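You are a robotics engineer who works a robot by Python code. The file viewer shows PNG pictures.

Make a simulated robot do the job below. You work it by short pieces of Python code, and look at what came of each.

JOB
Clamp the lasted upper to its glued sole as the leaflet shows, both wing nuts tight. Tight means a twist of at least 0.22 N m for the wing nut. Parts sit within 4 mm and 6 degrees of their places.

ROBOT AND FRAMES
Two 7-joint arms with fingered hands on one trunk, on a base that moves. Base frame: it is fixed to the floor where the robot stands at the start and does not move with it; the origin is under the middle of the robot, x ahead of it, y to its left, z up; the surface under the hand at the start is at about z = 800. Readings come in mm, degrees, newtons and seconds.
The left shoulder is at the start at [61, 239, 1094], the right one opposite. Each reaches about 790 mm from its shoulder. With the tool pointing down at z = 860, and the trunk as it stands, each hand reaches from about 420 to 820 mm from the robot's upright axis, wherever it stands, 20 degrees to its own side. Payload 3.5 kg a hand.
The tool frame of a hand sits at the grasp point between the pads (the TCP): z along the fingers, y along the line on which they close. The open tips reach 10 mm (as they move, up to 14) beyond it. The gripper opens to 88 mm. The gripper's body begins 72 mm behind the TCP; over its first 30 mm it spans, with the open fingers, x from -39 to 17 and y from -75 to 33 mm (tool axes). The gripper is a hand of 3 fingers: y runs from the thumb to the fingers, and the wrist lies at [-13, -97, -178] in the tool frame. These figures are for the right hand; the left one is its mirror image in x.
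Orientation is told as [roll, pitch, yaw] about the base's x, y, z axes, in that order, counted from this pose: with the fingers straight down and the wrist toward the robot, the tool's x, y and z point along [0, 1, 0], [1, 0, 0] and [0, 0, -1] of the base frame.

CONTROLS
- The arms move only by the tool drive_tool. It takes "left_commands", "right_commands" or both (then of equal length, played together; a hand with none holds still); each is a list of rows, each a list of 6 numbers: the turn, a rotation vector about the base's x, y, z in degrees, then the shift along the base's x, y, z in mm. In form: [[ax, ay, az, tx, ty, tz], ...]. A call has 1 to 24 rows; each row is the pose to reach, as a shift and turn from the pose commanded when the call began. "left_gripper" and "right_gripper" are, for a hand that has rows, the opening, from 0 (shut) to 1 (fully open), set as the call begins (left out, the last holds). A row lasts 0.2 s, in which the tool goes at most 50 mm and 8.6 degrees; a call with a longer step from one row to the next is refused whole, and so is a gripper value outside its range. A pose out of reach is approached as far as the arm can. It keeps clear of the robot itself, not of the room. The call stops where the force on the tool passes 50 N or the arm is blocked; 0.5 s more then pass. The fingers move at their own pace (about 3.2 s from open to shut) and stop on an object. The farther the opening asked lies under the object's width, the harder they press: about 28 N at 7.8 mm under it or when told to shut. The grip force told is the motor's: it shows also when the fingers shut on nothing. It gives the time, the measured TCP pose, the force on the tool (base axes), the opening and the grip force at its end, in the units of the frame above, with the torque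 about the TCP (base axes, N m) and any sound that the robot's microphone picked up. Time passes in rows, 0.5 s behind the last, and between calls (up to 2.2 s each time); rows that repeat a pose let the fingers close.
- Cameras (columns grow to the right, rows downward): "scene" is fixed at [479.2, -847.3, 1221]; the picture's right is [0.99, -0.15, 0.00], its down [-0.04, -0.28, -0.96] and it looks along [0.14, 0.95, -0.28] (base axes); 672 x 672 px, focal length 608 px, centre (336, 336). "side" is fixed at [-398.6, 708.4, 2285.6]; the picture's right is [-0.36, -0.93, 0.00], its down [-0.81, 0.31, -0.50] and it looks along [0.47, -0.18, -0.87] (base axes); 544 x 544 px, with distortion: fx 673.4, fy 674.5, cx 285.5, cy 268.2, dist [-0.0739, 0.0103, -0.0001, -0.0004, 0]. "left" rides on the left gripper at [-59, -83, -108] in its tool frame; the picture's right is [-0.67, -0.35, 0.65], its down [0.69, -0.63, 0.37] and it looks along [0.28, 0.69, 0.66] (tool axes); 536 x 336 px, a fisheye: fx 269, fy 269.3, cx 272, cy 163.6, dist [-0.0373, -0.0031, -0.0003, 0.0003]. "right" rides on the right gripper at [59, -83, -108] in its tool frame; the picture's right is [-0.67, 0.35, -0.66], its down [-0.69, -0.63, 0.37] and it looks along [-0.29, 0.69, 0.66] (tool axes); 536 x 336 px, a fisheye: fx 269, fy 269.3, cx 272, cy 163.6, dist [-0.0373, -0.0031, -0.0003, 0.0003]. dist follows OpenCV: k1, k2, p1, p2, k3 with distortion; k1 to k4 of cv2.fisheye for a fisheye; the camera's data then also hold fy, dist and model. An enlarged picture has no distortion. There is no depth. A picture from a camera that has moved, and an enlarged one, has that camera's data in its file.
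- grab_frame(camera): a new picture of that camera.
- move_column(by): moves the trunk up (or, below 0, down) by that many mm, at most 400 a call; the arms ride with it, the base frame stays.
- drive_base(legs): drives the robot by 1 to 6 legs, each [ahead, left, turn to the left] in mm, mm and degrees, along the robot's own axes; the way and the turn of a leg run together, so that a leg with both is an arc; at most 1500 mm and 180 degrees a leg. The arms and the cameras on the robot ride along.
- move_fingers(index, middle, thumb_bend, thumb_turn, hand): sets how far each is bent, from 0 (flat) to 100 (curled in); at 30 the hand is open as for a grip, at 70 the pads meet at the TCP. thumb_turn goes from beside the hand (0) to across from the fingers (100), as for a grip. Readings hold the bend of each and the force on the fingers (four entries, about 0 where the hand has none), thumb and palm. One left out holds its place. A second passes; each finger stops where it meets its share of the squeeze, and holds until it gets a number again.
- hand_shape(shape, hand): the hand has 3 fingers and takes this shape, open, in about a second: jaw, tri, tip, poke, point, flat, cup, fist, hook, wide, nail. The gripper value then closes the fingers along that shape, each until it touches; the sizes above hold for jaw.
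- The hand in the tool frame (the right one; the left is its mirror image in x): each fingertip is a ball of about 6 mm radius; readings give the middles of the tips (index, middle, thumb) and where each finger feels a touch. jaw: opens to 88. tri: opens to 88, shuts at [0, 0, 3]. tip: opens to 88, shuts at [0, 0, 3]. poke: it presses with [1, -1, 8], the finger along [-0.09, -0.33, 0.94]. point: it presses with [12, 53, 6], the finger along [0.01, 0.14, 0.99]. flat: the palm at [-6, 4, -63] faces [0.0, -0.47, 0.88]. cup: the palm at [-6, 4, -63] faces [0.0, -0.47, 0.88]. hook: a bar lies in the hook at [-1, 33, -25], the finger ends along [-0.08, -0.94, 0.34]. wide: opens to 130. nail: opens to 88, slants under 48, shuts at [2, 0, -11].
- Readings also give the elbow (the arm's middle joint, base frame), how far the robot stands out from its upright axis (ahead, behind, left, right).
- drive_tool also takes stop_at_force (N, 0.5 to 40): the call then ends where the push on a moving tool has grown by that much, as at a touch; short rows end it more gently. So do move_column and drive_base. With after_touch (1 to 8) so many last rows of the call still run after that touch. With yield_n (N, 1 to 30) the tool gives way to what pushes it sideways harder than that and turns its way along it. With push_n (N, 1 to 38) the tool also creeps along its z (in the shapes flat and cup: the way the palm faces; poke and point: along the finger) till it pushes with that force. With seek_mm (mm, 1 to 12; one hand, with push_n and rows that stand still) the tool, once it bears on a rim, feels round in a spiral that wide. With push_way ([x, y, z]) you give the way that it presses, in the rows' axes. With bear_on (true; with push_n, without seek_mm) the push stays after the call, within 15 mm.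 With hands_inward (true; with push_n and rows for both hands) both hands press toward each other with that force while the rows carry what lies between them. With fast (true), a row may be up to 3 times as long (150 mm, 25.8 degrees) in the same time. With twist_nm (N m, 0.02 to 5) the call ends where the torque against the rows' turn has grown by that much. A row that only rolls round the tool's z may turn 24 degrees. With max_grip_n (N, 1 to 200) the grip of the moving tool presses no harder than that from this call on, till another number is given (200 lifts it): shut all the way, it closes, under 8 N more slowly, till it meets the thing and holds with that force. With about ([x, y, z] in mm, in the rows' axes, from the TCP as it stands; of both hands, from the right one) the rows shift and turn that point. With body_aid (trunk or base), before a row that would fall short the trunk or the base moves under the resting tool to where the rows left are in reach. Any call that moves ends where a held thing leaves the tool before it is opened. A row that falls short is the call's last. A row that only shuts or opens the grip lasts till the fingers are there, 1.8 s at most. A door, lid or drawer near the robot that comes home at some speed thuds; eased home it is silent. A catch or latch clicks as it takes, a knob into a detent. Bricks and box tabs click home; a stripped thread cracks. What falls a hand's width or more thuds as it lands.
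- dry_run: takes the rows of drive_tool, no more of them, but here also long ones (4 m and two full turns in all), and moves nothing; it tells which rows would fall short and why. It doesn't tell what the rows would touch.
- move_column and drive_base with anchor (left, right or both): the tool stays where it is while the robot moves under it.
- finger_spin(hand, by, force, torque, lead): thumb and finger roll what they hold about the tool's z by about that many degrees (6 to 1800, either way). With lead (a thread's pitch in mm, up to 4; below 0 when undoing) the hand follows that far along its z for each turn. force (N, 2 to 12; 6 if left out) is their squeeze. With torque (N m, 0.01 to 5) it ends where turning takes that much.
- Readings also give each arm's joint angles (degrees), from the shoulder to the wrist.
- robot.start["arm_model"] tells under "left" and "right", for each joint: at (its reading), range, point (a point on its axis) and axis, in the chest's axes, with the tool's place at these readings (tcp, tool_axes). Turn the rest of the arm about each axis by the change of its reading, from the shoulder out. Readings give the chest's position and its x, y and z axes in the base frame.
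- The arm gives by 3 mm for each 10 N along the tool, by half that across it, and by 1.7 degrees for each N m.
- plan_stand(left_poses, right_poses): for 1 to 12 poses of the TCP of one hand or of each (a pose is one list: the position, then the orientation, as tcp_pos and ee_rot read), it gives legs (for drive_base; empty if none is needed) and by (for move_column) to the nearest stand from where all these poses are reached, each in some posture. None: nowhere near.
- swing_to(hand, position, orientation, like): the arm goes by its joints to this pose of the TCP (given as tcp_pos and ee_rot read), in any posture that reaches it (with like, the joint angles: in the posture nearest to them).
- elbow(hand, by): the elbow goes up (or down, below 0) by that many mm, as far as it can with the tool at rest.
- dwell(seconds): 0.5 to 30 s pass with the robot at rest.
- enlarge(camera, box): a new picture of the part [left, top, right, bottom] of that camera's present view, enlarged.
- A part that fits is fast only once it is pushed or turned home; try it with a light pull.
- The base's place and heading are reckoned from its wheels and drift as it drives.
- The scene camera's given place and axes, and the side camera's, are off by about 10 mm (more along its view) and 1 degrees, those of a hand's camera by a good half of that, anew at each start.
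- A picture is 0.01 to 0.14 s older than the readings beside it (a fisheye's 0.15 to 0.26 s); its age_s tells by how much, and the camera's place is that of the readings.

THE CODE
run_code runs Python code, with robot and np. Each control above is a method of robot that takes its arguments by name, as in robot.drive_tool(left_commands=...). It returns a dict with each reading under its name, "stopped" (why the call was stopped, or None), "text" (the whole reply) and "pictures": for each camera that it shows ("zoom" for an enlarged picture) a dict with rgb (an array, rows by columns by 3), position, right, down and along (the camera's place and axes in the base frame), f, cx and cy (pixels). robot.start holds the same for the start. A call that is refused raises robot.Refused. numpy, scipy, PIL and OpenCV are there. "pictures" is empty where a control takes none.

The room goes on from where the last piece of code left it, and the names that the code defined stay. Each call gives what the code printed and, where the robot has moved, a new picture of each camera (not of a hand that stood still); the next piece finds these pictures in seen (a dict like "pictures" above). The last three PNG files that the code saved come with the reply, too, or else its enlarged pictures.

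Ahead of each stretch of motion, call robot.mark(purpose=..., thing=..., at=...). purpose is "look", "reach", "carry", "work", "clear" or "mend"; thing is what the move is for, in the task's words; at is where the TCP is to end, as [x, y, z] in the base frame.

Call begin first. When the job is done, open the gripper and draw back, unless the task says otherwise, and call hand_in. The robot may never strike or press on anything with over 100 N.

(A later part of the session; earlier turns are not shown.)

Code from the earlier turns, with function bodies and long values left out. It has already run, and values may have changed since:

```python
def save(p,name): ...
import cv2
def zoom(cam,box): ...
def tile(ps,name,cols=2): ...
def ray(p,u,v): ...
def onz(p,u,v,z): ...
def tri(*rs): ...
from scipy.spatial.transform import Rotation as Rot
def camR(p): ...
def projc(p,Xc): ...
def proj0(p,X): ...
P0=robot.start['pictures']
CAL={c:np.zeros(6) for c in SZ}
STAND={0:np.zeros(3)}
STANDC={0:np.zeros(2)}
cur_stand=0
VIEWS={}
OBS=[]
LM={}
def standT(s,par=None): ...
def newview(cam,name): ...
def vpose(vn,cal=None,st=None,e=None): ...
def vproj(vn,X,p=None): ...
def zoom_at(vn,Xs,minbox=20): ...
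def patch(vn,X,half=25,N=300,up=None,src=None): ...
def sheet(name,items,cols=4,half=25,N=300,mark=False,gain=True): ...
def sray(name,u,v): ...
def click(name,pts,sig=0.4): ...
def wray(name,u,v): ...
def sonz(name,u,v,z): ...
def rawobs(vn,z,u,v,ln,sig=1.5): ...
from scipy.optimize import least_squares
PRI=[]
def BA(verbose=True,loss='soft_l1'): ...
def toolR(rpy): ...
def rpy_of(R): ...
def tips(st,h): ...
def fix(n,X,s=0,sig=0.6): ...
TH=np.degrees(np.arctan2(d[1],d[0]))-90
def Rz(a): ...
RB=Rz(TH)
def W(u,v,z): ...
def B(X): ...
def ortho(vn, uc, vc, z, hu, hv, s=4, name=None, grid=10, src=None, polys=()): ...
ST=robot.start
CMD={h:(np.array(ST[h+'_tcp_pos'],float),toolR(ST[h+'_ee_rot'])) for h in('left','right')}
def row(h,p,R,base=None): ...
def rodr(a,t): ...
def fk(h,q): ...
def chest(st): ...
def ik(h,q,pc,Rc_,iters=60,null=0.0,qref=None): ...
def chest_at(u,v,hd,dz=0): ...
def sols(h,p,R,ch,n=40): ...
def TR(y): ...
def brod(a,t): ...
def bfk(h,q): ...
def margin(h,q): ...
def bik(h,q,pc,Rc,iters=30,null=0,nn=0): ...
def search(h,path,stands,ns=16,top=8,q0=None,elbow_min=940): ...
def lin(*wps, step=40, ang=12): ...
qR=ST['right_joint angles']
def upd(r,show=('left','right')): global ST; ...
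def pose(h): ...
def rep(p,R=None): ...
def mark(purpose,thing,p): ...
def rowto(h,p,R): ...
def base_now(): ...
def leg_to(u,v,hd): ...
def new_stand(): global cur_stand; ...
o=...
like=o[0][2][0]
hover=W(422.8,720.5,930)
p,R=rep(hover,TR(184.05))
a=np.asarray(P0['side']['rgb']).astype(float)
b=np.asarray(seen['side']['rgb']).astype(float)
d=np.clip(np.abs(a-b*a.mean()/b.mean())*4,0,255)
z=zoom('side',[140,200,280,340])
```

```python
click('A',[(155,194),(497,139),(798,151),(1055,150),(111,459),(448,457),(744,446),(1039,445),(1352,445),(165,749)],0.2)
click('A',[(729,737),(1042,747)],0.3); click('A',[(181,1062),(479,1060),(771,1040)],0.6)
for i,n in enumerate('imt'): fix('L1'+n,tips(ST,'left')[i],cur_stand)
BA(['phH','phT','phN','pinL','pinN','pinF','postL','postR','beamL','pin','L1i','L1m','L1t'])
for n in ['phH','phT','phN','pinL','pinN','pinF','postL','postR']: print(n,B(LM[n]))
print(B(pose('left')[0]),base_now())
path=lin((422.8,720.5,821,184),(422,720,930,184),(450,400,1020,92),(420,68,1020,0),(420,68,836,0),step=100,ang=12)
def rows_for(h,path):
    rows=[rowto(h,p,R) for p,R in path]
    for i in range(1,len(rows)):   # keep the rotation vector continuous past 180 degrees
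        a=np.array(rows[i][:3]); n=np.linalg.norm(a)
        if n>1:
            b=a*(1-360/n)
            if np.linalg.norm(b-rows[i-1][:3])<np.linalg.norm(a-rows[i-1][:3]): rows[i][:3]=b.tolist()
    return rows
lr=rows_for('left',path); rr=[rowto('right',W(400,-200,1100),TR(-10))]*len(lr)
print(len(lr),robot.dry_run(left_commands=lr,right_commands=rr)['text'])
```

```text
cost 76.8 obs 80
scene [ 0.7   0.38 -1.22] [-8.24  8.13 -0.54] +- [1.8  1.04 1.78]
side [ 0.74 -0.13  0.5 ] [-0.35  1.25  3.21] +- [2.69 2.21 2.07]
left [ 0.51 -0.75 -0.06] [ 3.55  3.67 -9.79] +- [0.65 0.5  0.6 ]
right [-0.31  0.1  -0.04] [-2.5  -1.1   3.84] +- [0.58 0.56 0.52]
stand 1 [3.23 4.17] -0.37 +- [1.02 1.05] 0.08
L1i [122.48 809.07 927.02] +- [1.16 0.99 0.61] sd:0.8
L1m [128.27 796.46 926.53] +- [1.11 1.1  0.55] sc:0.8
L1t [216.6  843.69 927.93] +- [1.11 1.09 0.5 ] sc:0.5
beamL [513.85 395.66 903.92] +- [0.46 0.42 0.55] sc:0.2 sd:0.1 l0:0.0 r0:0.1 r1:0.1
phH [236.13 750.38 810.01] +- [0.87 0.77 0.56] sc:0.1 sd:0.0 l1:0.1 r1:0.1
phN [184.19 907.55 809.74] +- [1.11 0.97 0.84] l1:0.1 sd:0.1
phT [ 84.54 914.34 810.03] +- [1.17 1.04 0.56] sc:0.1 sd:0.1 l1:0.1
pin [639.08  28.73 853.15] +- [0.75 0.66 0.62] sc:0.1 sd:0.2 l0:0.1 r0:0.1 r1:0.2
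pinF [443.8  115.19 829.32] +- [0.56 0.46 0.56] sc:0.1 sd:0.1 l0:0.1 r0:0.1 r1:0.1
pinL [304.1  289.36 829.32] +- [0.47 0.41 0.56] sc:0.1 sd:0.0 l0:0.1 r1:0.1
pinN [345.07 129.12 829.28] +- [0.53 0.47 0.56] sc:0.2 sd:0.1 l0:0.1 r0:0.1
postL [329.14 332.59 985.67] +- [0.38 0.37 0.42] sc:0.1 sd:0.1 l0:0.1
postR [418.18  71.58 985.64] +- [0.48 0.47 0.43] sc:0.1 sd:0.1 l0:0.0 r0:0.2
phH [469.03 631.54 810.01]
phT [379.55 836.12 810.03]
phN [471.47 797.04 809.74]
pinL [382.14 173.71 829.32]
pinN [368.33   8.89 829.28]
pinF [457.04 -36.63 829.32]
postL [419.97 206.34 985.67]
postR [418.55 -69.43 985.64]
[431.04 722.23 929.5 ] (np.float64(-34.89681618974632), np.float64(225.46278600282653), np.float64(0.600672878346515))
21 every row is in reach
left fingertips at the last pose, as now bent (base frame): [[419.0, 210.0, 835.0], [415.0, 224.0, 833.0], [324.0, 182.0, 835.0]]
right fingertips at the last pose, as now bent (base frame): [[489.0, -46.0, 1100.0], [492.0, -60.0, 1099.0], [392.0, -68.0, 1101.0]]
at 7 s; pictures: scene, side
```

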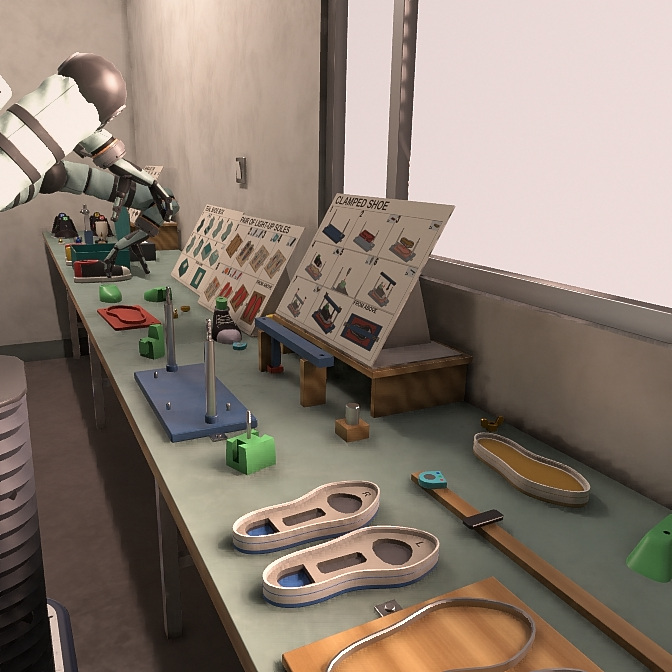

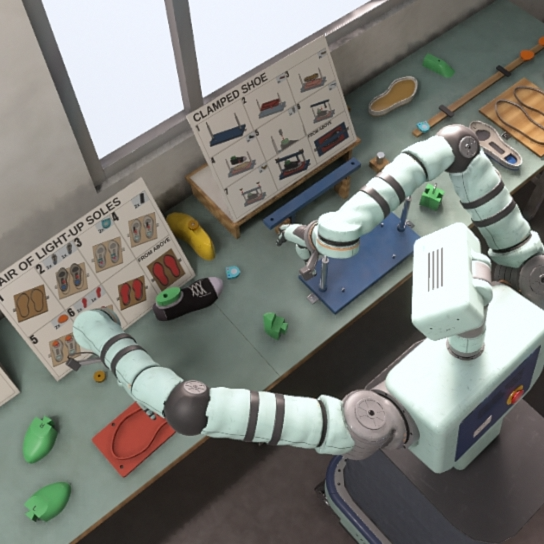

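```python
for v in VIEWS: print(v,np.degrees(VIEWS[v]['e'][:3]),VIEWS[v]['e'][3:])
for v,s_ in(('l0',robot.start),('r0',robot.start),('l1',ST),('r1',ST)):
    h=VIEWS[v]['cam']; VIEWS[v].update(tcp=np.array(s_[h+'_tcp_pos'],float),Rt=toolR(s_[h+'_ee_rot']),tips=np.array(s_[h+'_fingertips'],float),e=np.zeros(6))
    x=VIEWS[v]; print(v,'cam in tool',(x['t']-x['tcp'])@x['Rt'],Rot.from_matrix(x['Rt'].T@x['R']).as_rotvec(degrees=True))
def newview(cam,name):
    p=robot.grab_frame(camera=cam)['pictures'][cam]
    VIEWS[name]=dict(cam=cam,p=p,R=camR(p),t=np.array(p['position'],float),stand=cur_stand,e=np.zeros(6),tcp=np.array(ST[cam+'_tcp_pos'],float),Rt=toolR(ST[cam+'_ee_rot']),tips=np.array(ST[cam+'_fingertips'],float),time=ST['time'])
    return name
def rv(w):
    n=np.sqrt(w@w); return np.eye(3) if n<1e-12 else rodr(w/n,n)
def vT(vn,st=None,e=None):
    # reported frame -> true frame for this hand view
    v=VIEWS[vn]; e=v['e'] if e is None else e; Re=rv(e[:3]); Rs,ts=standT(v['stand'],st)
    return Rs@Re,Rs@(v['tcp']-Re@v['tcp']+e[3:])+ts
def standT(s,par=None):
    e=STAND[s] if par is None else par
    R=rv(np.array([0,0,e[2]])); c=np.r_[STANDC[s],0]
    return R, c-R@c+np.r_[e[:2],0]
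def vpose(vn,cal=None,st=None,e=None):
    v=VIEWS[vn]; c=CAL[v['cam']] if cal is None else cal
    R=v['R']@rv(c[:3]); t=v['t']+v['R']@c[3:]
    if v['stand'] is not None:
        Rs,ts=vT(vn,st,e); R=Rs@R; t=Rs@t+ts
    return R,t
def vtool(vn,st=None,e=None):
    Rs,ts=vT(vn,st,e); v=VIEWS[vn]; return Rs@v['tcp']+ts,Rs@v['Rt']
TIPS={}
for i,n in enumerate('imt'): TIPS['L'+n]=('l0',i); TIPS['R'+n]=('r0',i); TIPS['L1'+n]=('l1',i)
def tipitems(vn,views):
    p,R=vtool(vn)
    for i,n in enumerate('imt'): TIPS[vn+n]=(vn,i); LM[vn+n]=p+R@VIEWS[vn]['tips'][i]
    return [(v,vn+n) for v in views for n in 'imt']
PRI[:]=[lambda L,st:np.array([L['postR'][2]-L['postL'][2],L['pinL'][2]-L['pinN'][2],L['pinL'][2]-L['pinF'][2],L['beamL'][2]-L['beamR'][2],L['phH'][2]-L['phT'][2],L['phH'][2]-L['phN'][2],np.linalg.norm(L['postR']-L['postL'])-np.linalg.norm(L['beamR']-L['beamL']),np.linalg.norm(L['pinL']-L['pinF'])-np.linalg.norm(L['phH']-L['phT']),np.linalg.norm(L['pinL']-L['pinN'])-np.linalg.norm(L['phH']-L['phN'])])/0.1]
SIGE=[0.25,1.0]
def BA(verbose=(),loss='soft_l1',full=False):
    allnames=sorted({o['lm'] for o in OBS}); names=[n for n in allnames if n not in TIPS]
    for n in names:
        if n not in LM:
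            LM[n]=tri(*[(vpose(o['view'])[1],vpose(o['view'])[0]@o['d']) for o in OBS if o['lm']==n])[0]
    cams=list(CAL); sts=[s for s in STAND if s!=0]; vs=[v for v in VIEWS if any(o['view']==v or TIPS.get(o['lm'],(0,))[0]==v for o in OBS)]; hv=[v for v in vs if VIEWS[v]['stand'] is not None]
    L0=np.array([LM[n] for n in names])
    x0=np.concatenate([CAL[c] for c in cams]+[STAND[s] for s in sts]+[VIEWS[v]['e'] for v in hv]+[LM[n] for n in names])
    def un(x):
        i=0;cal={};st={0:np.zeros(3)};e={};L={}
        for c in cams: cal[c]=x[i:i+6]; i+=6
        for s in sts: st[s]=x[i:i+3]; i+=3
        for v in hv: e[v]=x[i:i+6]; i+=6
        for n in names: L[n]=x[i:i+3]; i+=3
        return cal,st,e,L
    vi=[vs.index(o['view']) for o in OBS]; D=np.array([o['d'] for o in OBS]); sg=np.array([o['sig'] for o in OBS])[:,None]; cache={}
    def f(x,split=False):
        cal,st,e,L=un(x); po=[]; tl={}
        for v in vs:
            a=(cal[VIEWS[v]['cam']],st.get(VIEWS[v]['stand']),e.get(v)); key=(v,)+tuple(b.tobytes() for b in a if b is not None)
            if key not in cache: cache[key]=(vpose(v,*a),vtool(v,a[1],a[2]) if v in hv else None)
            po.append(cache[key][0]); tl[v]=cache[key][1]
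        for n in allnames:
            if n in TIPS: v,i=TIPS[n]; L[n]=tl[v][0]+tl[v][1]@VIEWS[v]['tips'][i]
        Rr=np.array([p[0] for p in po])[vi]; tt=np.array([p[1] for p in po])[vi]
        q=((np.array([L[o['lm']] for o in OBS])-tt)[:,None]@Rr)[:,0]; ro=q-D*(q*D).sum(1)[:,None]
        if split: return ro,L
        r=[(ro/sg).ravel()]
        for c in cams:
            k=1 if c in('scene','side') else 0.55
            r.append(cal[c][:3]/np.radians(0.7*k)); r.append(cal[c][3:]/(np.array([6,6,10])*k))
        prev=0
        for s in sts:
            r.append((st[s]-st[prev])/np.array([15,15,0.02])); prev=s
        for v in hv: r.append(e[v][:3]/np.radians(SIGE[0])); r.append(e[v][3:]/SIGE[1])
        r.append((x[-L0.size:]-L0.ravel())/200)
        for g in PRI: r.append(np.atleast_1d(g(L,st)))
        return np.concatenate(r)
    sc=np.concatenate([np.r_[[.005]*3,[3]*3]]*len(cams)+[np.r_[3,3,.005]]*len(sts)+[np.r_[[.002]*3,[1]*3]]*len(hv)+[np.ones(3)]*len(names))
    s=least_squares(f,x0,x_scale=sc,loss=loss,f_scale=2.,max_nfev=25)
    cal,st,e,L=un(s.x)
    for c in cams: CAL[c]=cal[c].copy()
    for k in sts: STAND[k]=st[k].copy()
    for v in hv: VIEWS[v]['e']=e[v].copy()
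    ro,L=f(s.x,True)
    for n in allnames: LM[n]=L[n].copy()
    print('cost',round(s.cost,1),'obs',len(OBS),'bad',[(o['view'],o['lm'],round(float(np.linalg.norm(q)),1)) for o,q in zip(OBS,ro) if np.linalg.norm(q)>2.2*o['sig']])
    if full:
        for c in cams: print(c,np.degrees(CAL[c][:3]),CAL[c][3:])
    for k in sts[-1:]: print('stand',k,STAND[k][:2],round(np.degrees(STAND[k][2]),2))
    for v in (hv if full else hv[-2:]): print(v,'err',np.degrees(B(VIEWS[v]['e'][:3])),B(VIEWS[v]['e'][3:]))
    for n in verbose: print(n,B(LM[n]),' '.join(f"{o['view']}:{np.linalg.norm(q):.1f}" for o,q in zip(OBS,ro) if o['lm']==n))
BA(['phH','phT','phN','pinL','pinN','pinF','postL','postR','beamL','nutR','L1i','L1m','L1t'],full=True)
print(B(vtool('l1')[0]),rpy_of(RB.T@vtool('l1')[1]))
```

```text
sc [0. 0. 0.] [0. 0. 0.]
sd [0. 0. 0.] [0. 0. 0.]
l0 [-0.01  0.05 -0.02] [ 0.23  0.01 -0.38]
r0 [ 0.01  0.01 -0.02] [ 0.34  0.22 -0.24]
l1 [ 0.02 -0.07  0.02] [-0.2   0.01  0.34]
r1 [-0.02 -0.01  0.02] [-0.37 -0.23  0.25]
l0 cam in tool [ -57.09  -81.5  -109.2 ] [ -41.56  -46.76 -130.71]
r0 cam in tool [  59.8   -81.77 -106.42] [-41.69  47.   130.75]
l1 cam in tool [ -58.17  -85.34 -107.91] [ -41.54  -47.08 -130.73]
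r1 cam in tool [  58.64  -83.93 -108.66] [-41.6   46.88 130.81]
cost 76.1 obs 80 bad [('l0', 'Li', 1.2), ('sc', 'lfTL', 1.4), ('sd', 'lfTL', 1.2), ('r0', 'lfBL', 1.9), ('sc', 'lfBR', 1.4), ('sd', 'lfBR', 2.6), ('r0', 'lfBR', 1.7), ('r1', 'lfBL', 0.7), ('sc', 'L1m', 2.2), ('sc', 'L1t', 1.3), ('sd', 'L1i', 1.8)]
scene [ 0.64  0.22 -1.24] [-5.38  6.75 -1.57]
side [ 0.72 -0.16  0.33] [1.41 1.26 1.53]
left [ 0.41 -0.81 -0.11] [  5.42   3.34 -10.46]
right [-0.32 -0.07 -0.17] [-1.44 -0.67  2.84]
stand 1 [3.26 2.32] -0.17
l0 err [-0.1   0.14  0.03] [-0.09  0.67  1.23]
r0 err [-0.08 -0.13  0.06] [ 0.27 -0.67 -0.01]
l1 err [-0.33  0.51 -0.09] [-0.78 -1.13  0.02]
r1 err [-0.09 -0.05 -0.23] [ 0.8   1.14 -0.97]
phH [466.79 631.48 809.65] sc:0.1 sd:0.1 l1:0.1 r1:0.1
phT [376.63 835.89 809.66] sc:0.2 sd:0.1 l1:0.1
phN [468.71 797.07 809.64] l1:0.1 sd:0.1
pinL [381.08 173.08 829.62] sc:0.1 sd:0.0 l0:0.0 r1:0.0
pinN [367.7    8.03 829.6 ] sc:0.1 sd:0.0 l0:0.1 r0:0.0
pinF [456.6  -37.2  829.65] sc:0.0 sd:0.1 l0:0.1 r0:0.1 r1:0.1
postL [418.98 205.97 986.1 ] sc:0.1 sd:0.1 l0:0.1
postR [418.33 -70.14 986.11] sc:0.1 sd:0.0 l0:0.1 r0:0.1
beamL [614.2  205.57 904.08] sc:0.1 sd:0.1 l0:0.0 r0:0.1 r1:0.1
nutR [ 834.19 -260.17  812.94] sc:0.0 r0:0.0
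L1i [378.51 722.75 927.72] sd:1.8
L1m [378.61 709.23 927.66] sc:2.2
L1t [477.58 725.05 927.75] sc:1.3
[427.96 720.96 929.52] [   0.59   -0.53 -176.19]
at 7 s; pictures: none, as the robot has not moved
```

```python
MNT={'left':(np.array([-59,-83,-108.]),Rot.from_rotvec([-41.6,-46.93,-130.75],degrees=True).as_matrix()),'right':(np.array([59,-83,-108.]),Rot.from_rotvec([-41.6,46.93,130.75],degrees=True).as_matrix())}
def remount(v):
    x=VIEWS[v]; m=MNT[x['cam']]; x['t']=x['tcp']+x['Rt']@m[0]; x['R']=x['Rt']@m[1]
_nv=newview
def newview(cam,name):
    _nv(cam,name); remount(name); return name
for v in('l0','r0','l1','r1'): remount(v)
for o in OBS:
    if o['lm'].startswith('lf') and o['view']!='r1': o['sig']=1.5
SIGE[:]=[0.15,0.6]
BA(['phH','phT','phN','pinL','postL','postR','L1i','L1m','L1t'],full=True)
print(B(vtool('l1')[0]),rpy_of(RB.T@vtool('l1')[1]))
sheet('A',[(v,n) for v in('sc','sd') for n in('lfTL','lfTR','lfBL','lfBR')]+tipitems('r1',['sc','sd','r1'])+[('l1','L1'+n) for n in 'imt'],half=15,mark=True,cols=5)
```

```text
cost 29.5 obs 80 bad [('sd', 'L1i', 1.5)]
scene [ 0.6   0.14 -1.19] [-5.04  6.12  1.17]
side [ 0.62 -0.12  0.23] [ 1.25 -1.2   4.45]
left [ 0.2  -0.53 -0.12] [ 2.54  3.11 -9.72]
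right [-0.29 -0.02 -0.24] [-2.49 -1.42  4.54]
stand 1 [0.44 1.58] -0.36
l0 err [-0.02 -0.   -0.01] [-0.1   0.28  0.89]
r0 err [-0.1  -0.06  0.02] [ 0.14 -0.27 -0.47]
l1 err [-0.03  0.04  0.03] [-0.09 -0.55 -0.69]
r1 err [ 0.01  0.02 -0.06] [0.09 0.55 0.4 ]
phH [465.18 630.4  810.02] sc:0.1 sd:0.0 l1:0.0 r1:0.1
phT [375.07 834.36 810.03] sc:0.2 sd:0.1 l1:0.1
phN [466.83 795.71 810.02] l1:0.1 sd:0.0
pinL [380.23 172.94 829.96] sc:0.0 sd:0.0 l0:0.0 r1:0.0
postL [418.32 205.73 986.07] sc:0.1 sd:0.1 l0:0.1
postR [417.94 -69.75 986.08] sc:0.1 sd:0.0 l0:0.1 r0:0.1
L1i [377.94 722.09 926.62] sd:1.5
L1m [378.02 708.56 926.5 ] sc:1.1
L1t [477.01 724.27 927.47] sc:0.5
[427.37 720.23 928.81] [   0.33   -0.04 -176.25]
at 7 s; pictures: A.png
```

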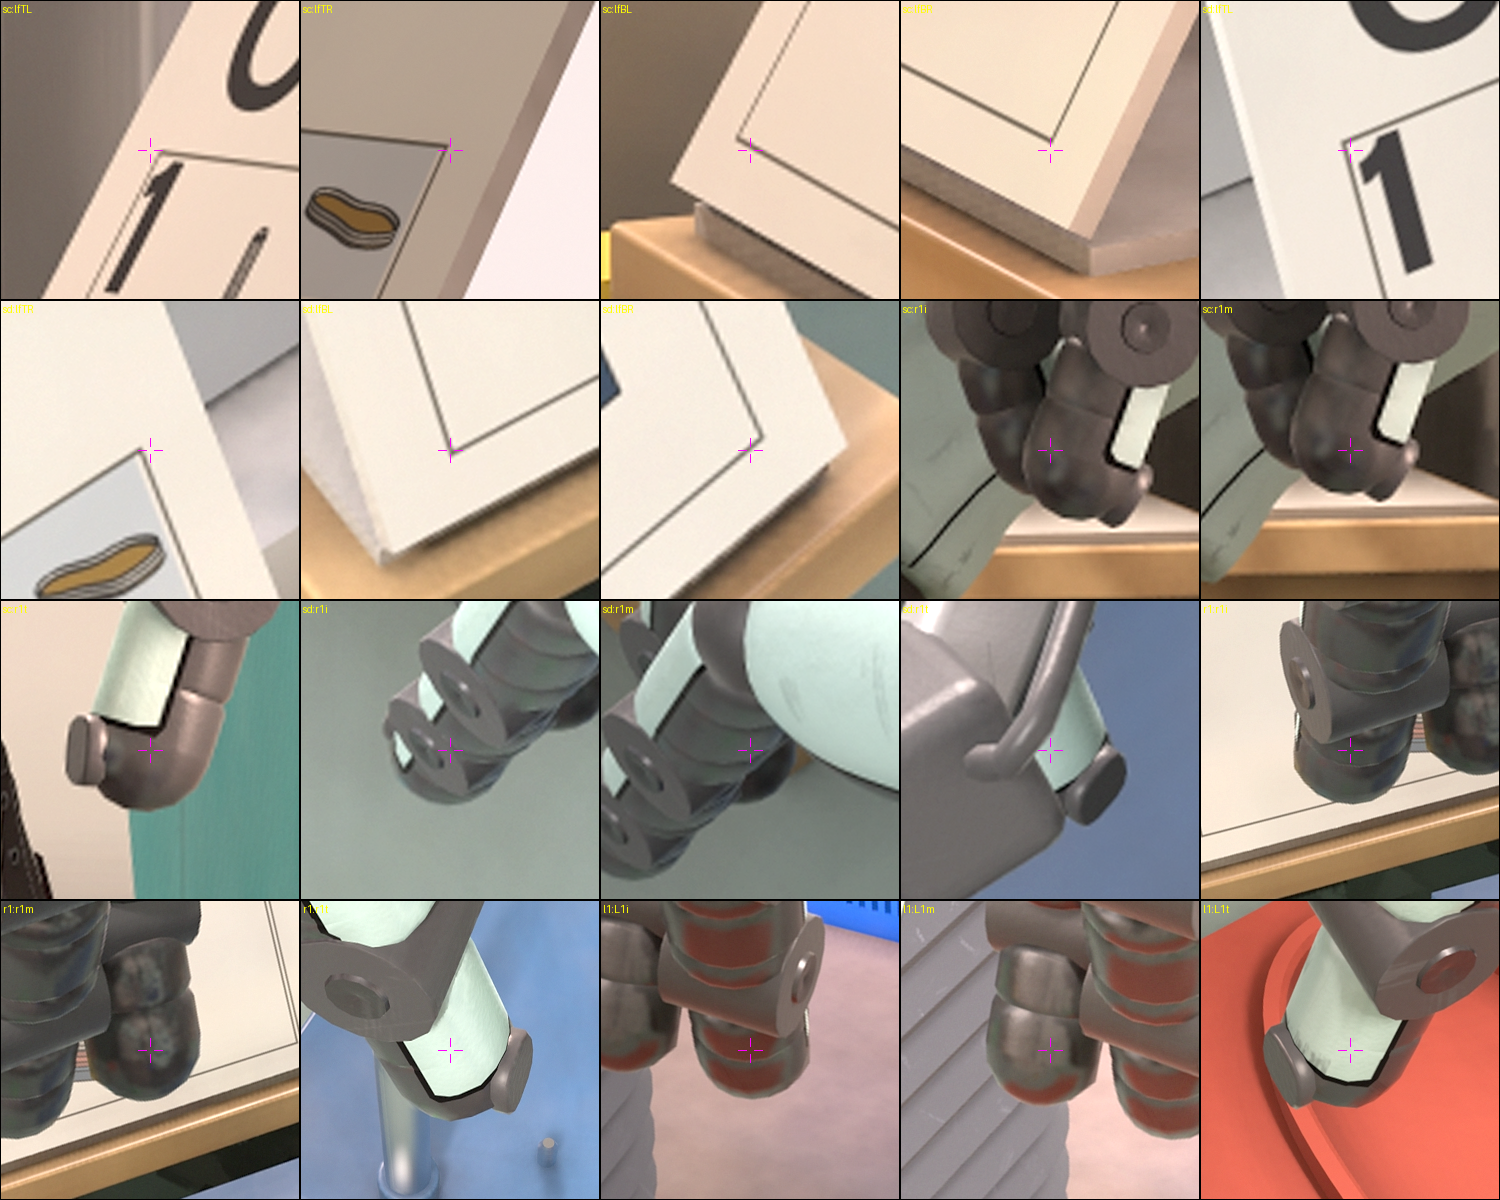

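```python
click('A',[(160,153),(447,147),(737,138),(1051,141),(1343,144),(140,450),(452,454),(763,437)],0.25); click('A',[(1346,437),(153,752)],0.6)
BA(['phH','phT','phN','pinL','pinN','pinF'])
def kabsch2(A,Bp):
    A=np.array(A,float)[:,:2];Bp=np.array(Bp,float)[:,:2]; a=A-A.mean(0); b=Bp-Bp.mean(0)
    th=np.arctan2((a[:,0]*b[:,1]-a[:,1]*b[:,0]).sum(),(a*b).sum()); R=Rz(np.degrees(th))[:2,:2]
    return np.degrees(th),R,Bp.mean(0)-R@A.mean(0)
th,R2,t2=kabsch2([(463.79,629.17),(373.5,832.7)],[B(LM['phH']),B(LM['phT'])])
g=R2@np.array([422.8,720.5])+t2; print(th,g)
from scipy.ndimage import gaussian_filter1d
def bpose(h,near=None):
    p,R=pose(h); e=rpy_of(RB.T@R)
    if near is not None: e[2]+=360*round((near-e[2])/360)
    return np.r_[B(p),e[2],e[0],e[1]]
def wp2pose(w):
    w=np.r_[w,np.zeros(6-len(w))]; return W(*w[:3]),RB@toolR([w[4],w[5],w[3]])
def smooth(h,wps,n=None,vmax=42,amax=7.8,round_=0.05,ease=0.25):
    # waypoints (u,v,z,yaw[,roll,pitch]) in the bench frame -> rows on a rounded, eased path
    wps=[np.r_[w,np.zeros(6-len(w))] for w in wps]; wps=np.array([bpose(h,wps[0][3])]+wps)
    d=np.diff(wps,axis=0); seg=np.maximum(np.linalg.norm(d[:,:3],axis=1)/vmax,np.linalg.norm(d[:,3:],axis=1)/amax)+1e-6; s=np.r_[0,np.cumsum(seg)]
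    tt=np.linspace(0,s[-1],401); Pp=np.array([np.interp(tt,s,wps[:,i]) for i in range(6)]).T
    ext=np.r_[2*Pp[0]-Pp[:0:-1],Pp,2*Pp[-1]-Pp[-2::-1]]
    if round_: Pp=gaussian_filter1d(ext,400*round_,axis=0)[400:801]
    if n is None: n=int(np.ceil(s[-1]))+2
    w=np.ones(n); 
    for i,a in enumerate((0.35,0.7)):
        if n>2*i+2: w[i]=a; w[-1-i]=a*0.9
    f=np.cumsum(w)/w.sum()
    return [wp2pose(np.array([np.interp(x*400,np.arange(401),Pp[:,i]) for i in range(6)])) for x in f]
def go(paths,grip=None,show=None,**kw):
    n=len(next(iter(paths.values()))); k=int(np.ceil(n/24)); cuts=np.linspace(0,n,k+1).round().astype(int)
    for a,b in zip(cuts[:-1],cuts[1:]):
        args={h+'_commands':rows_for(h,p[a:b]) for h,p in paths.items()}
        if grip and a==0: args.update({h+'_gripper':float(x) for h,x in grip.items()})
        r=upd(robot.drive_tool(**args,**kw),show=(list(paths) if show is None else show) if b==n else ())
        if r['stopped']: print(r['text'][:300]); break
    return r
mark('reach','red sole pad',W(*g,822))
r=go({'left':smooth('left',[(*g,870,184.05+th),(*g,823,184.05+th)],n=14),'right':smooth('right',[(430,50,1106,-5),(400,-200,1100,-10)],n=14)},grip={'left':77/88})
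```

```text
cost 29.6 obs 82 bad [('sd', 'L1i', 1.5)]
stand 1 [0.38 1.84] -0.36
l1 err [-0.03  0.04  0.03] [-0.1  -0.54 -0.83]
r1 err [ 0.    0.   -0.06] [0.1  0.55 0.53]
phH [465.19 630.64 809.76] sc:0.1 sd:0.0 l1:0.0 r1:0.0
phT [375.05 834.71 809.78] sc:0.2 sd:0.1 l1:0.1
phN [466.85 796.03 809.76] l1:0.1 sd:0.0
pinL [380.16 172.94 829.72] sc:0.0 sd:0.0 l0:0.1 r1:0.0
pinN [366.95   8.08 829.72] sc:0.1 sd:0.0 l0:0.1 r0:0.0
pinF [455.74 -36.95 829.71] sc:0.0 sd:0.1 l0:0.1 r0:0.0 r1:0.0
-0.09101317399537102 [424.26 722.23]
t 10.9 stopped None {"left joints allow a turn about the tool's z of": [180.0, -150.0], "right joints allow a turn about the tool's z of": [160.0, 0.0]}
left B [423.21 719.16 822.4 ] rpy [  -0.2     0.1  -176.29] F [-0.66  0.55  0.1 ] M [-0.02 -0.02  0.03] open 76.0 grip 0.1 
   q [  92.   71. -110.   58. -103.  123.  -41.] el [ 257.  677. 1124.] tips [[-5.0, 43.8, 2.9], [8.3, 45.0, 3.1], [0.3, -45.3, 2.4]] ff [0.1, 0.1, 0.1, 0.0, 0.1, 0.1]
right B [ 399.32 -200.24 1098.4 ] rpy [  0.1    0.2  -10.09] F [0.74 0.91 0.1 ] M [-0.    0.02  0.  ] open 87.8 grip 0.1 
   q [ 134.  119.  -98.  119. -118.   93. -170.] el [  51. -303. 1183.] tips [[5.6, 49.4, 1.9], [-9.5, 49.3, 3.2], [0.2, -49.9, 0.3]] ff [0.0, 0.0, 0.0, 0.0, 0.0, 0.0]
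at 11 s; pictures: scene, right, left, side
```

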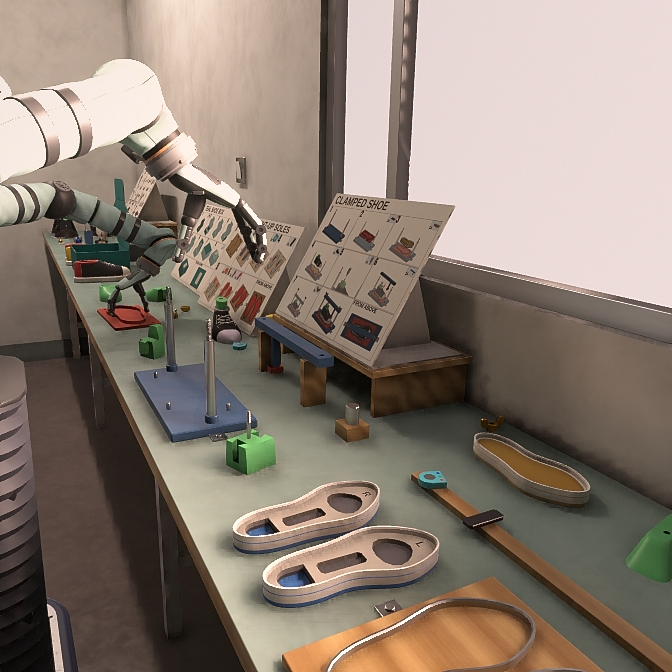

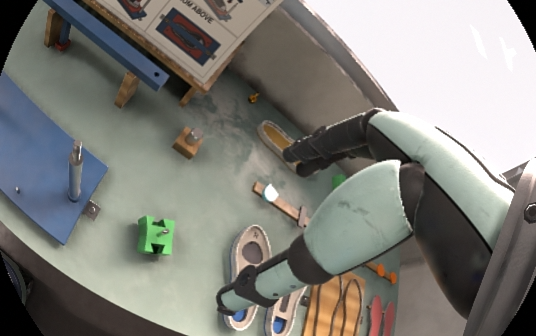

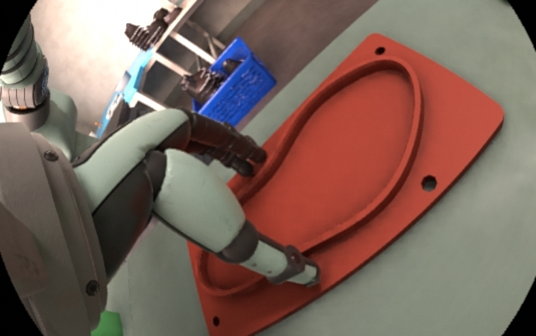

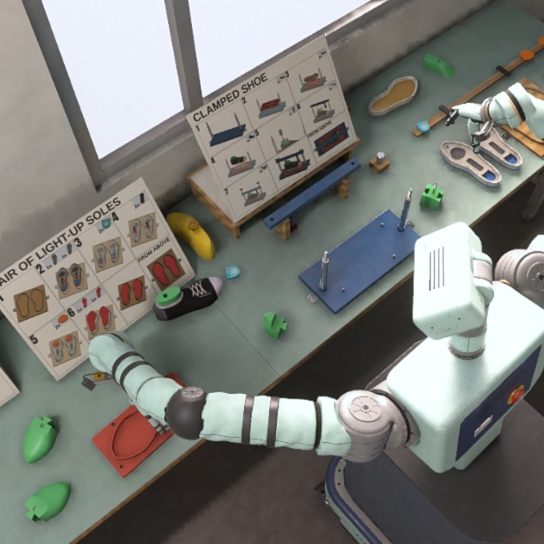

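```python
print(r['text'][:1500])
newview('left','l2'); newview('right','r2')
sheet('A',[('l2',n) for n in('phH','phT','phN')]+[('r2',n) for n in('beamR','pin','pinF','pinN','postR','nutR','lfBR','lfBL')]+tipitems('l2',['sc','l2']),half=15,mark=True,cols=5)
```

```text
time: 10.9
left_tcp_pos: [159.9, 818.0, 822.4]
left_ee_rot: [-0.2, 0.1, -156.8]
left_ft_force: [-0.8, 0.3, 0.1]
left_moment: [-0.01, -0.02, 0.03]
left_opening: 76.0
left_grip_force: 0.1
left_shape: jaw
left_bend: [35.0, 35.0, 36.0, 98.0]
left_finger forces: [0.1, 0.1, 0.1, 0.0, 0.1, 0.1]
left_fingertips: [[-5.0, 43.8, 2.9], [8.3, 45.0, 3.1], [0.3, -45.3, 2.4]]
left_joint angles: [91.6, 70.6, -110.1, 58.4, -103.0, 123.3, -41.4]
left_elbow: [21.0, 724.3, 1123.9]
right_tcp_pos: [444.1, -56.7, 1098.4]
right_ee_rot: [0.1, 0.2, 9.4]
right_ft_force: [0.4, 1.1, 0.1]
right_moment: [-0.01, 0.02, 0.0]
right_opening: 87.8
right_grip_force: 0.1
right_shape: jaw
right_bend: [30.0, 30.0, 30.0, 97.0]
right_finger forces: [0.0, 0.0, 0.0, 0.0, 0.0, 0.0]
right_fingertips: [[5.6, 49.4, 1.9], [-9.5, 49.3, 3.2], [0.2, -49.9, 0.3]]
right_joint angles: [133.9, 119.1, -97.5, 118.9, -117.6, 93.0, -169.9]
right_elbow: [147.2, -269.9, 1183.3]
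left joints allow a turn about the tool's z of: [180.0, -150.0]
right joints allow a turn about the tool's z of: [160.0, 0.0]
trunk travel left (down, up): [-175.0, 279.0]
robot x, y, heading: [-110.1, 197.4, 20.1]
stands out: [625.0, 248.0, 574.0, 596.0]
chest position: [-77.0, 208.2, 1095.4]
chest axes: [[0.9186, 0.3367, -0.207], [-0.3442, 0.9389, 0.0001], [0.1944, 0.0712, 0.9783]]
at 11 s; pictures: A.png
```

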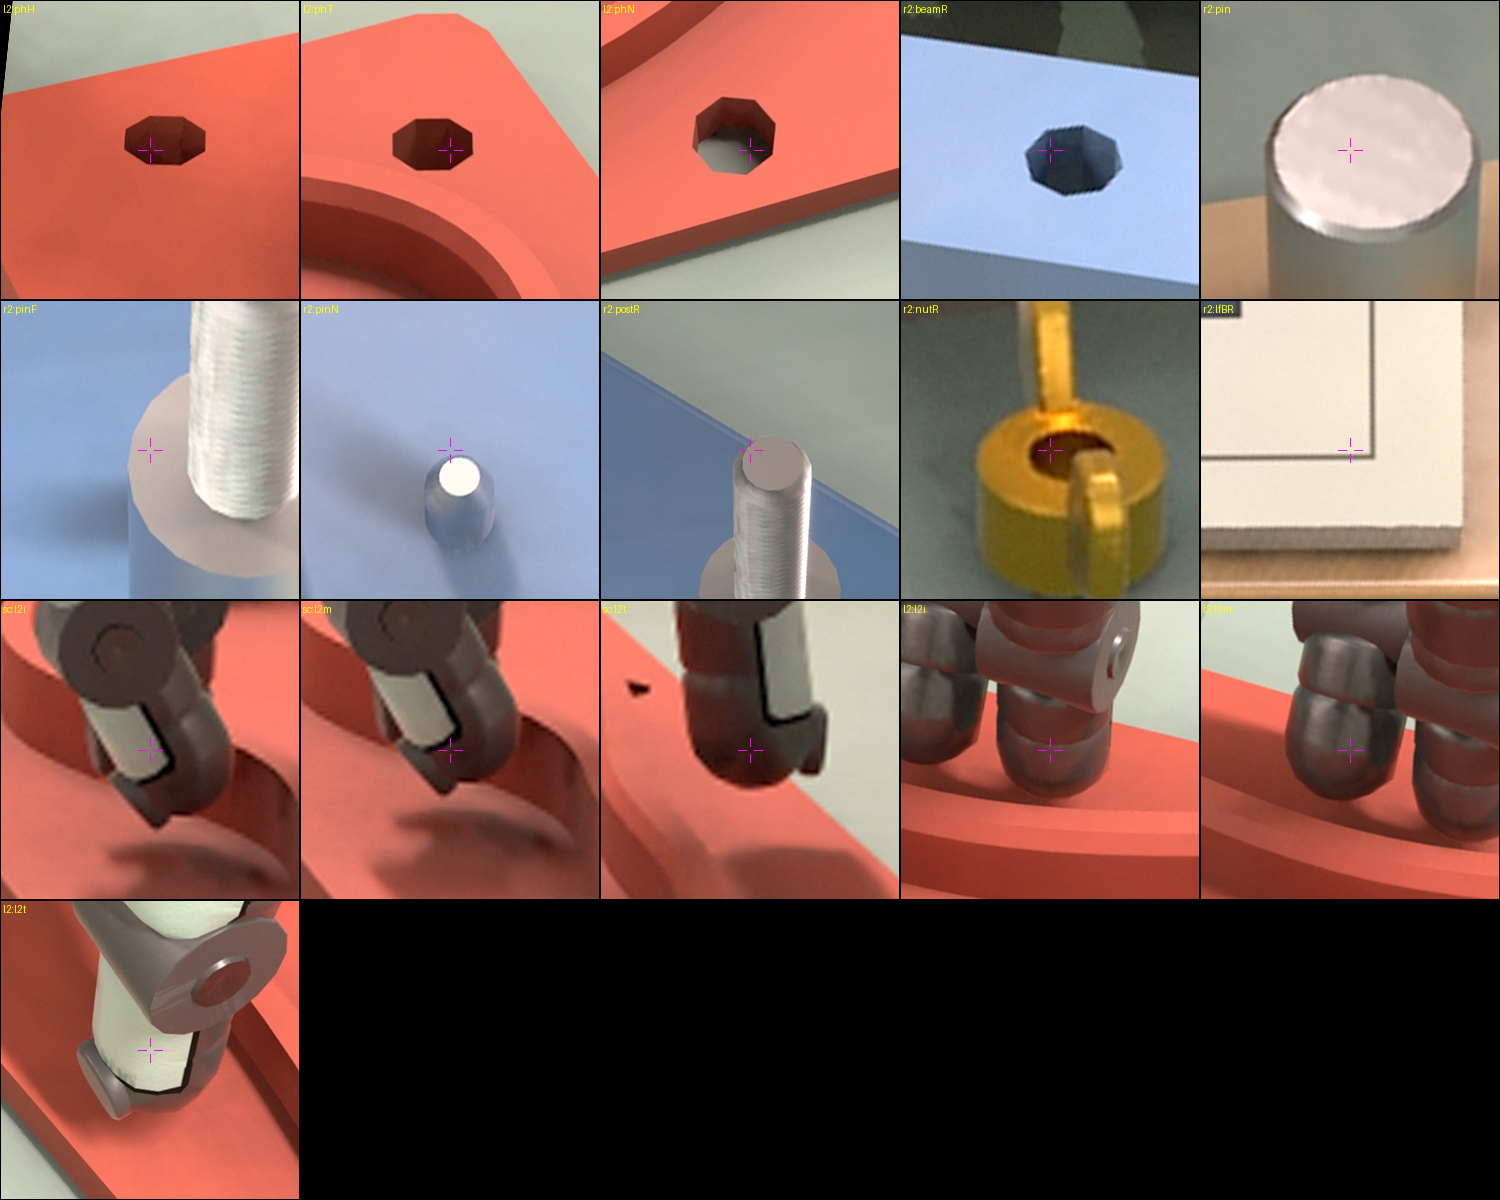

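```python
click('A',[(165,141),(433,144),(734,136),(1074,160),(1373,151),(459,476),(773,463),(1072,456),(1373,457)],0.2); click('A',[(461,727),(746,730)],0.6)
SIGE[:]=[0.15,1.3]
BA(['phH','phT','phN','pinL','postL','postR','l2i','l2m','l2t'] if False else ['phH','phT','phN','pinL','postL','postR','l2m','l2t'],full=True)
for v in ('l0','r0','l1','r1','l2','r2'):
    x=VIEWS[v]; print(v,'told cam - tcp-derived',B(np.array(x['p']['position'])-x['t']),np.degrees(B(Rot.from_matrix(camR(x['p'])@x['R'].T).as_rotvec())))
print(B(vtool('l2')[0]),rpy_of(RB.T@vtool('l2')[1]))
```

```text
cost 35.5 obs 93 bad [('sc', 'L1m', 1.4), ('sd', 'L1i', 1.5), ('sc', 'l2t', 1.9)]
scene [ 0.57  0.08 -1.16] [-3.42  6.38 -1.01]
side [ 0.59 -0.13  0.17] [ 1.51 -1.15  1.44]
left [ 0.18 -0.55 -0.18] [ 2.85  3.38 -9.88]
right [-0.29 -0.08 -0.28] [-2.29 -1.26  4.44]
stand 1 [-0.35  3.27] -0.37
l0 err [ 0.01  0.02 -0.01] [-0.16  0.57  0.96]
r0 err [-0.11 -0.08  0.03] [ 0.34 -0.49 -0.7 ]
l1 err [-0.01  0.08  0.03] [-0.95 -1.05 -1.21]
r1 err [-0.03  0.04 -0.05] [ 0.1  -0.31  0.38]
l2 err [-0.01  0.01  0.03] [0.9  0.87 0.03]
r2 err [ 0.03 -0.05 -0.01] [-0.06  0.47  0.75]
phH [464.54 631.58 809.02] sc:0.2 sd:0.0 l1:0.1 r1:0.0 l2:0.1
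phT [374.05 835.9  809.03] sc:0.1 sd:0.1 l1:0.1 l2:0.1
phN [466.01 797.24 809.02] l1:0.0 sd:0.0 l2:0.1
pinL [379.88 173.03 829.04] sc:0.0 sd:0.0 l0:0.0 r1:0.0
postL [418.1  205.95 985.49] sc:0.1 sd:0.1 l0:0.1
postR [418.   -70.18 985.5 ] sc:0.1 sd:0.0 l0:0.1 r0:0.1 r2:0.0
l2m [379.67 710.3  819.23] sc:1.2
l2t [469.26 724.14 820.1 ] sc:1.9
l0 told cam - tcp-derived [2.04 1.31 1.2 ] [ 0.09  0.11 -0.06]
r0 told cam - tcp-derived [ 1.42  0.36 -1.59] [-0.05 -0.07 -0.04]
l1 told cam - tcp-derived [ 2.39 -0.67 -0.09] [ 0.06  0.1  -0.04]
r1 told cam - tcp-derived [-0.92 -0.37  0.66] [ 0.01  0.04 -0.05]
l2 told cam - tcp-derived [ 1.88 -0.02  1.45] [-0.04  0.08  0.  ]
r2 told cam - tcp-derived [-0.05  0.73  1.31] [0.22 0.07 0.06]
[424.03 721.49 822.43] [  -0.19    0.09 -176.28]
at 11 s; pictures: none, as the robot has not moved
```

```python
# track the commanded pose (reported frame)
CMD['left']=(np.array(ST['left_tcp_pos'])+W(0.45,1.27,1.1),toolR(ST['left_ee_rot']))
CMD['right']=(np.array(ST['right_tcp_pos'])+W(0.3,0.3,1.0),toolR(ST['right_ee_rot']))
def sync(*hs):
    for h in hs or ('left','right'): CMD[h]=(np.array(ST[h+'_tcp_pos'],float),toolR(ST[h+'_ee_rot']))
def cpose(h):
    Rs,ts=standT(cur_stand); return Rs@CMD[h][0]+ts,Rs@CMD[h][1]
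def rowto(h,p,R):
    p0,Rc=cpose(h); Rs,_=standT(cur_stand)
    return [float(x) for x in np.r_[Rs.T@Rot.from_matrix(R@Rc.T).as_rotvec(degrees=True),Rs.T@(np.array(p)-p0)]]
def bpose(h,near=None):
    p,R=cpose(h); e=rpy_of(RB.T@R)
    if near is not None: e[2]+=360*round((near-e[2])/360)
    return np.r_[B(p),e[2],e[0],e[1]]
def upd(r,show=('left','right')):
    global ST
    ST={**ST,**{k:v for k,v in r.items() if k!='pictures'}}
    known=set(robot.start.keys())
    print('t',r.get('time'),'stopped',r['stopped'],{k:v for k,v in r.items() if k not in known and 'joints allow' not in k})
    for h in show:
        p,R=pose(h); e=rpy_of(RB.T@R)
        print(h,'B',B(p),'rpy',e,'cmd',bpose(h),'F',B(ST[h+'_ft_force']),'M',B(ST[h+'_moment']),'open',ST[h+'_opening'],'grip',ST[h+'_grip_force'],'\n   q',np.round(ST[h+'_joint angles']),'el',B(ST[h+'_elbow']).round(),'tips',np.array(ST[h+'_fingertips']).tolist(),'ff',ST[h+'_finger forces'])
    return r
def go(paths,grip=None,show=None,**kw):
    n=len(next(iter(paths.values()))); k=int(np.ceil(n/24)); cuts=np.linspace(0,n,k+1).round().astype(int)
    for a,b in zip(cuts[:-1],cuts[1:]):
        args={h+'_commands':rows_for(h,p[a:b]) for h,p in paths.items()}
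        if grip and a==0: args.update({h+'_gripper':float(x) for h,x in grip.items()})
        r=robot.drive_tool(**args,**kw)
        ST.update({k:v for k,v in r.items() if k!='pictures'})
        for h,p in paths.items():
            if r['stopped'] or 'push_n' in kw or 'yield_n' in kw: sync(h)
            else: CMD[h]=rep(*p[b-1])
        upd(r,show=(list(paths) if show is None else show) if b==n or r['stopped'] else ())
        if r['stopped']: break
    return r
def rel(h,d,n=1):
    w=bpose(h); d=np.r_[d,np.zeros(6-len(d))]; return [wp2pose(w+d*k/n) for k in range(1,n+1)]
r=go({'left':rel('left',(-0.4,1.2,-4.5),2)})
r=go({'left':rel('left',(0,0,0),3)},grip={'left':0},max_grip_n=22)
```

```text
t 11.8 stopped None {}
left B [424.38 723.58 819.4 ] rpy [  -0.2    0.  -176.3] cmd [ 423.18  723.1   819.   -176.3    -0.2     0.1 ] F [-0.44  0.57  0.8 ] M [ 0.01 -0.01 -0.02] open 76.0 grip 0.1 
   q [  91.   70. -110.   58. -103.  123.  -42.] el [ 257.  676. 1122.] tips [[-5.0, 43.8, 2.9], [8.3, 45.0, 3.1], [0.3, -45.3, 2.4]] ff [0.0, 0.1, 0.1, 0.0, 0.0, 0.0]
t 13.3 stopped None {'left_mean force': [0.41, -0.04, 0.08], 'left_touch': [[-5.9, 34.5, 2.9], [8.7, 32.1, 2.7], [-0.4, -35.2, 2.8]], 'right_mean force': [-0.07, -0.09, 0.12]}
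left B [424.66 723.48 819.3 ] rpy [  -0.2    0.1 -176.4] cmd [ 423.18  723.1   819.   -176.3    -0.2     0.1 ] F [ 2.29 -1.64  0.  ] M [ 0.03 -0.1  -0.03] open 62.5 grip 21.8 
   q [  91.   70. -110.   58. -103.  123.  -42.] el [ 255.  678. 1120.] tips [[-3.9, 37.5, 3.4], [9.6, 37.3, 3.2], [0.1, -38.2, 3.9]] ff [13.4, 6.5, 0.0, 0.0, 21.3, 0.1]
at 13 s; pictures: scene, left, side
```

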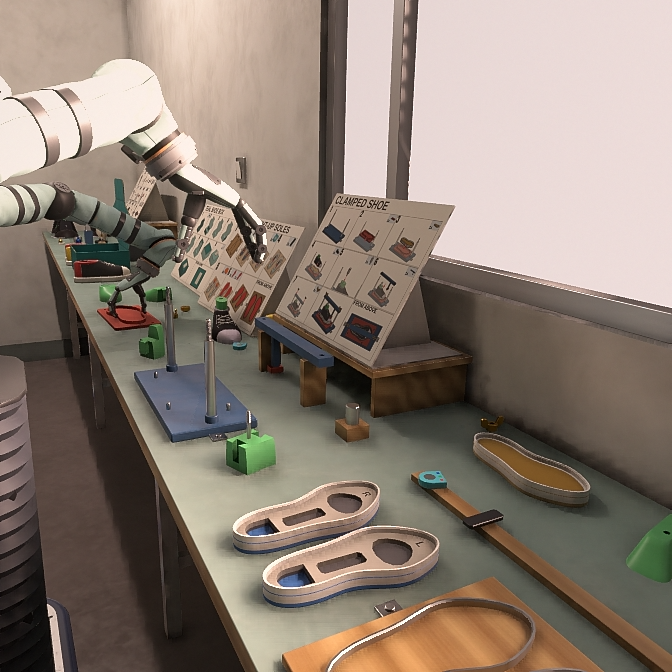

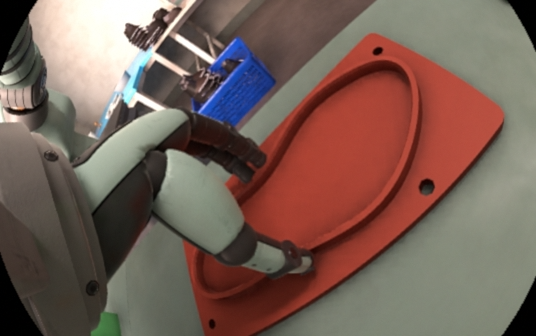

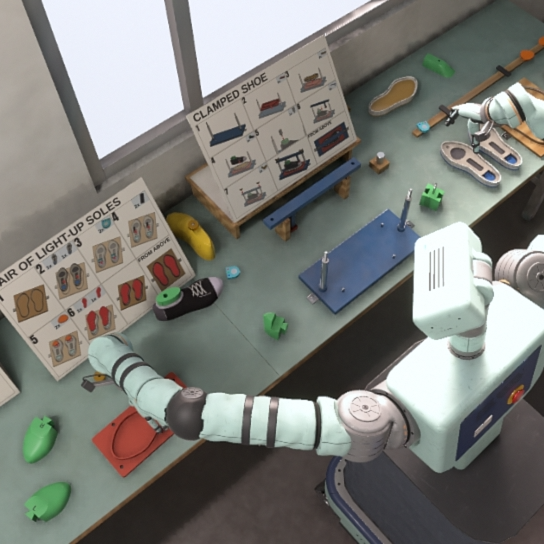

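```python
mark('carry','red sole pad',W(416,78,836))
w=bpose('left',184)
r=go({'left':smooth('left',[(w[0],w[1],880,w[3])],n=5)})
newview('left','l3')
dz=np.array([0,0,61.])
sheet('A',[(v,n,LM[n]+dz) for v in('l3','sc','sd') for n in('phH','phT','phN')],half=20,mark=True,cols=3)
```

```text
t 14.8 stopped None {'left_touch': [[-4.9, 31.9, 3.6], [9.5, 30.4, 3.0], [1.0, -36.5, 9.3]]}
left B [422.7  723.33 879.5 ] rpy [  -0.1    0.  -176.3] cmd [ 423.18  723.1   880.   -176.3     0.      0.  ] F [ 0.45  0.37 -2.8 ] M [-0.04 -0.04  0.  ] open 53.8 grip 21.8 
   q [ 100.   74. -114.   62. -107.  131.  -46.] el [ 247.  681. 1158.] tips [[-3.7, 35.3, 4.2], [9.5, 33.3, 3.1], [0.4, -32.4, 3.3]] ff [12.7, 6.5, 0.0, 0.1, 38.6, 0.0]
at 15 s; pictures: scene, left, side, A.png
```

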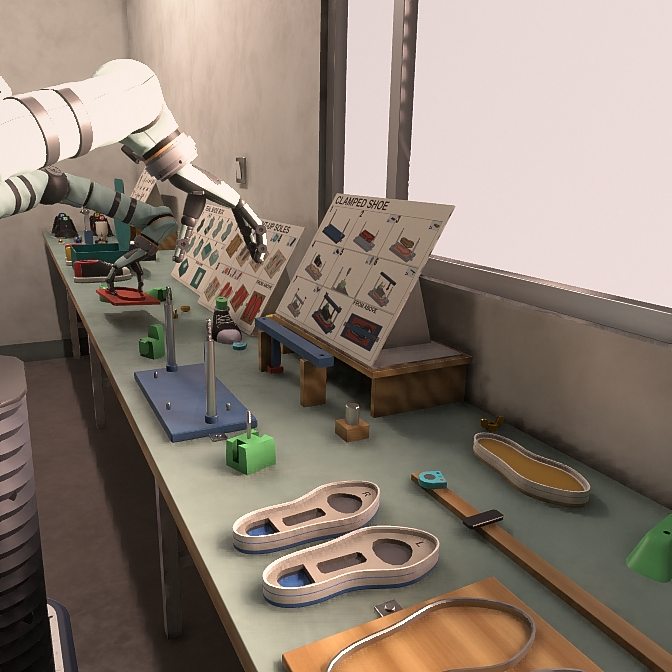

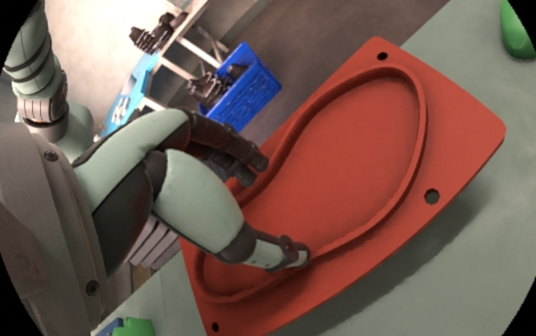

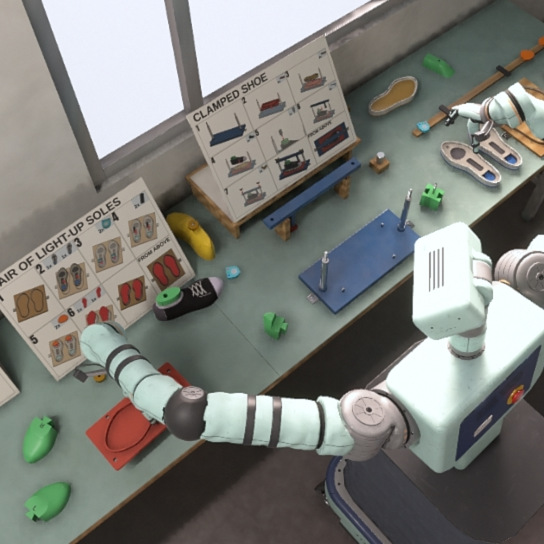

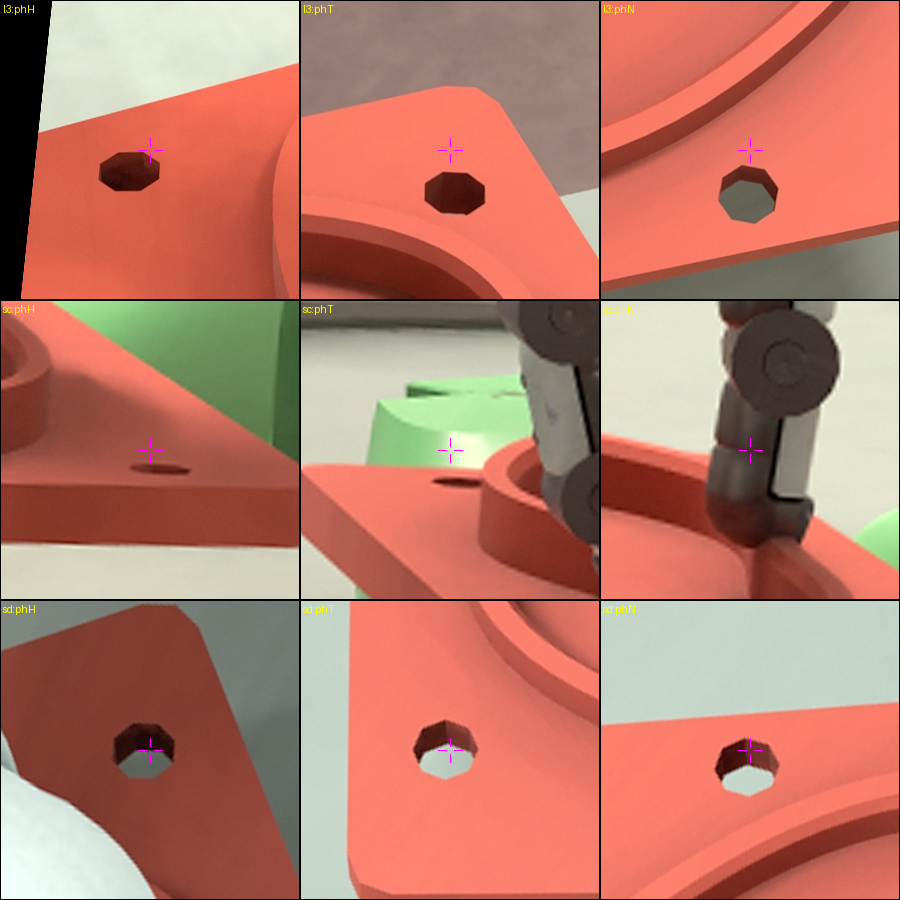

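```python
tri2=lambda sh,*pts: tri(*[wray(sh,*p) for p in pts])
for n,pts in (('H',[(129,171),(160,469),(144,751)]),('T',[(455,193),(461,482),(446,749)]),('N',[(748,194),(747,767)])):
    X,e=tri2('A',*pts); print(n,B(X),e)
sheet('B',tipitems('l3',['sc','l3']),half=25,N=400,mark=True,cols=3)
```

```text
H [466.47 631.86 867.08] [1.04, 0.55, 0.57]
T [376.   836.28 864.96] [0.85, 0.73, 0.3]
N [468.39 797.12 858.65] [0.52, 0.52]
at 15 s; pictures: B.png
```

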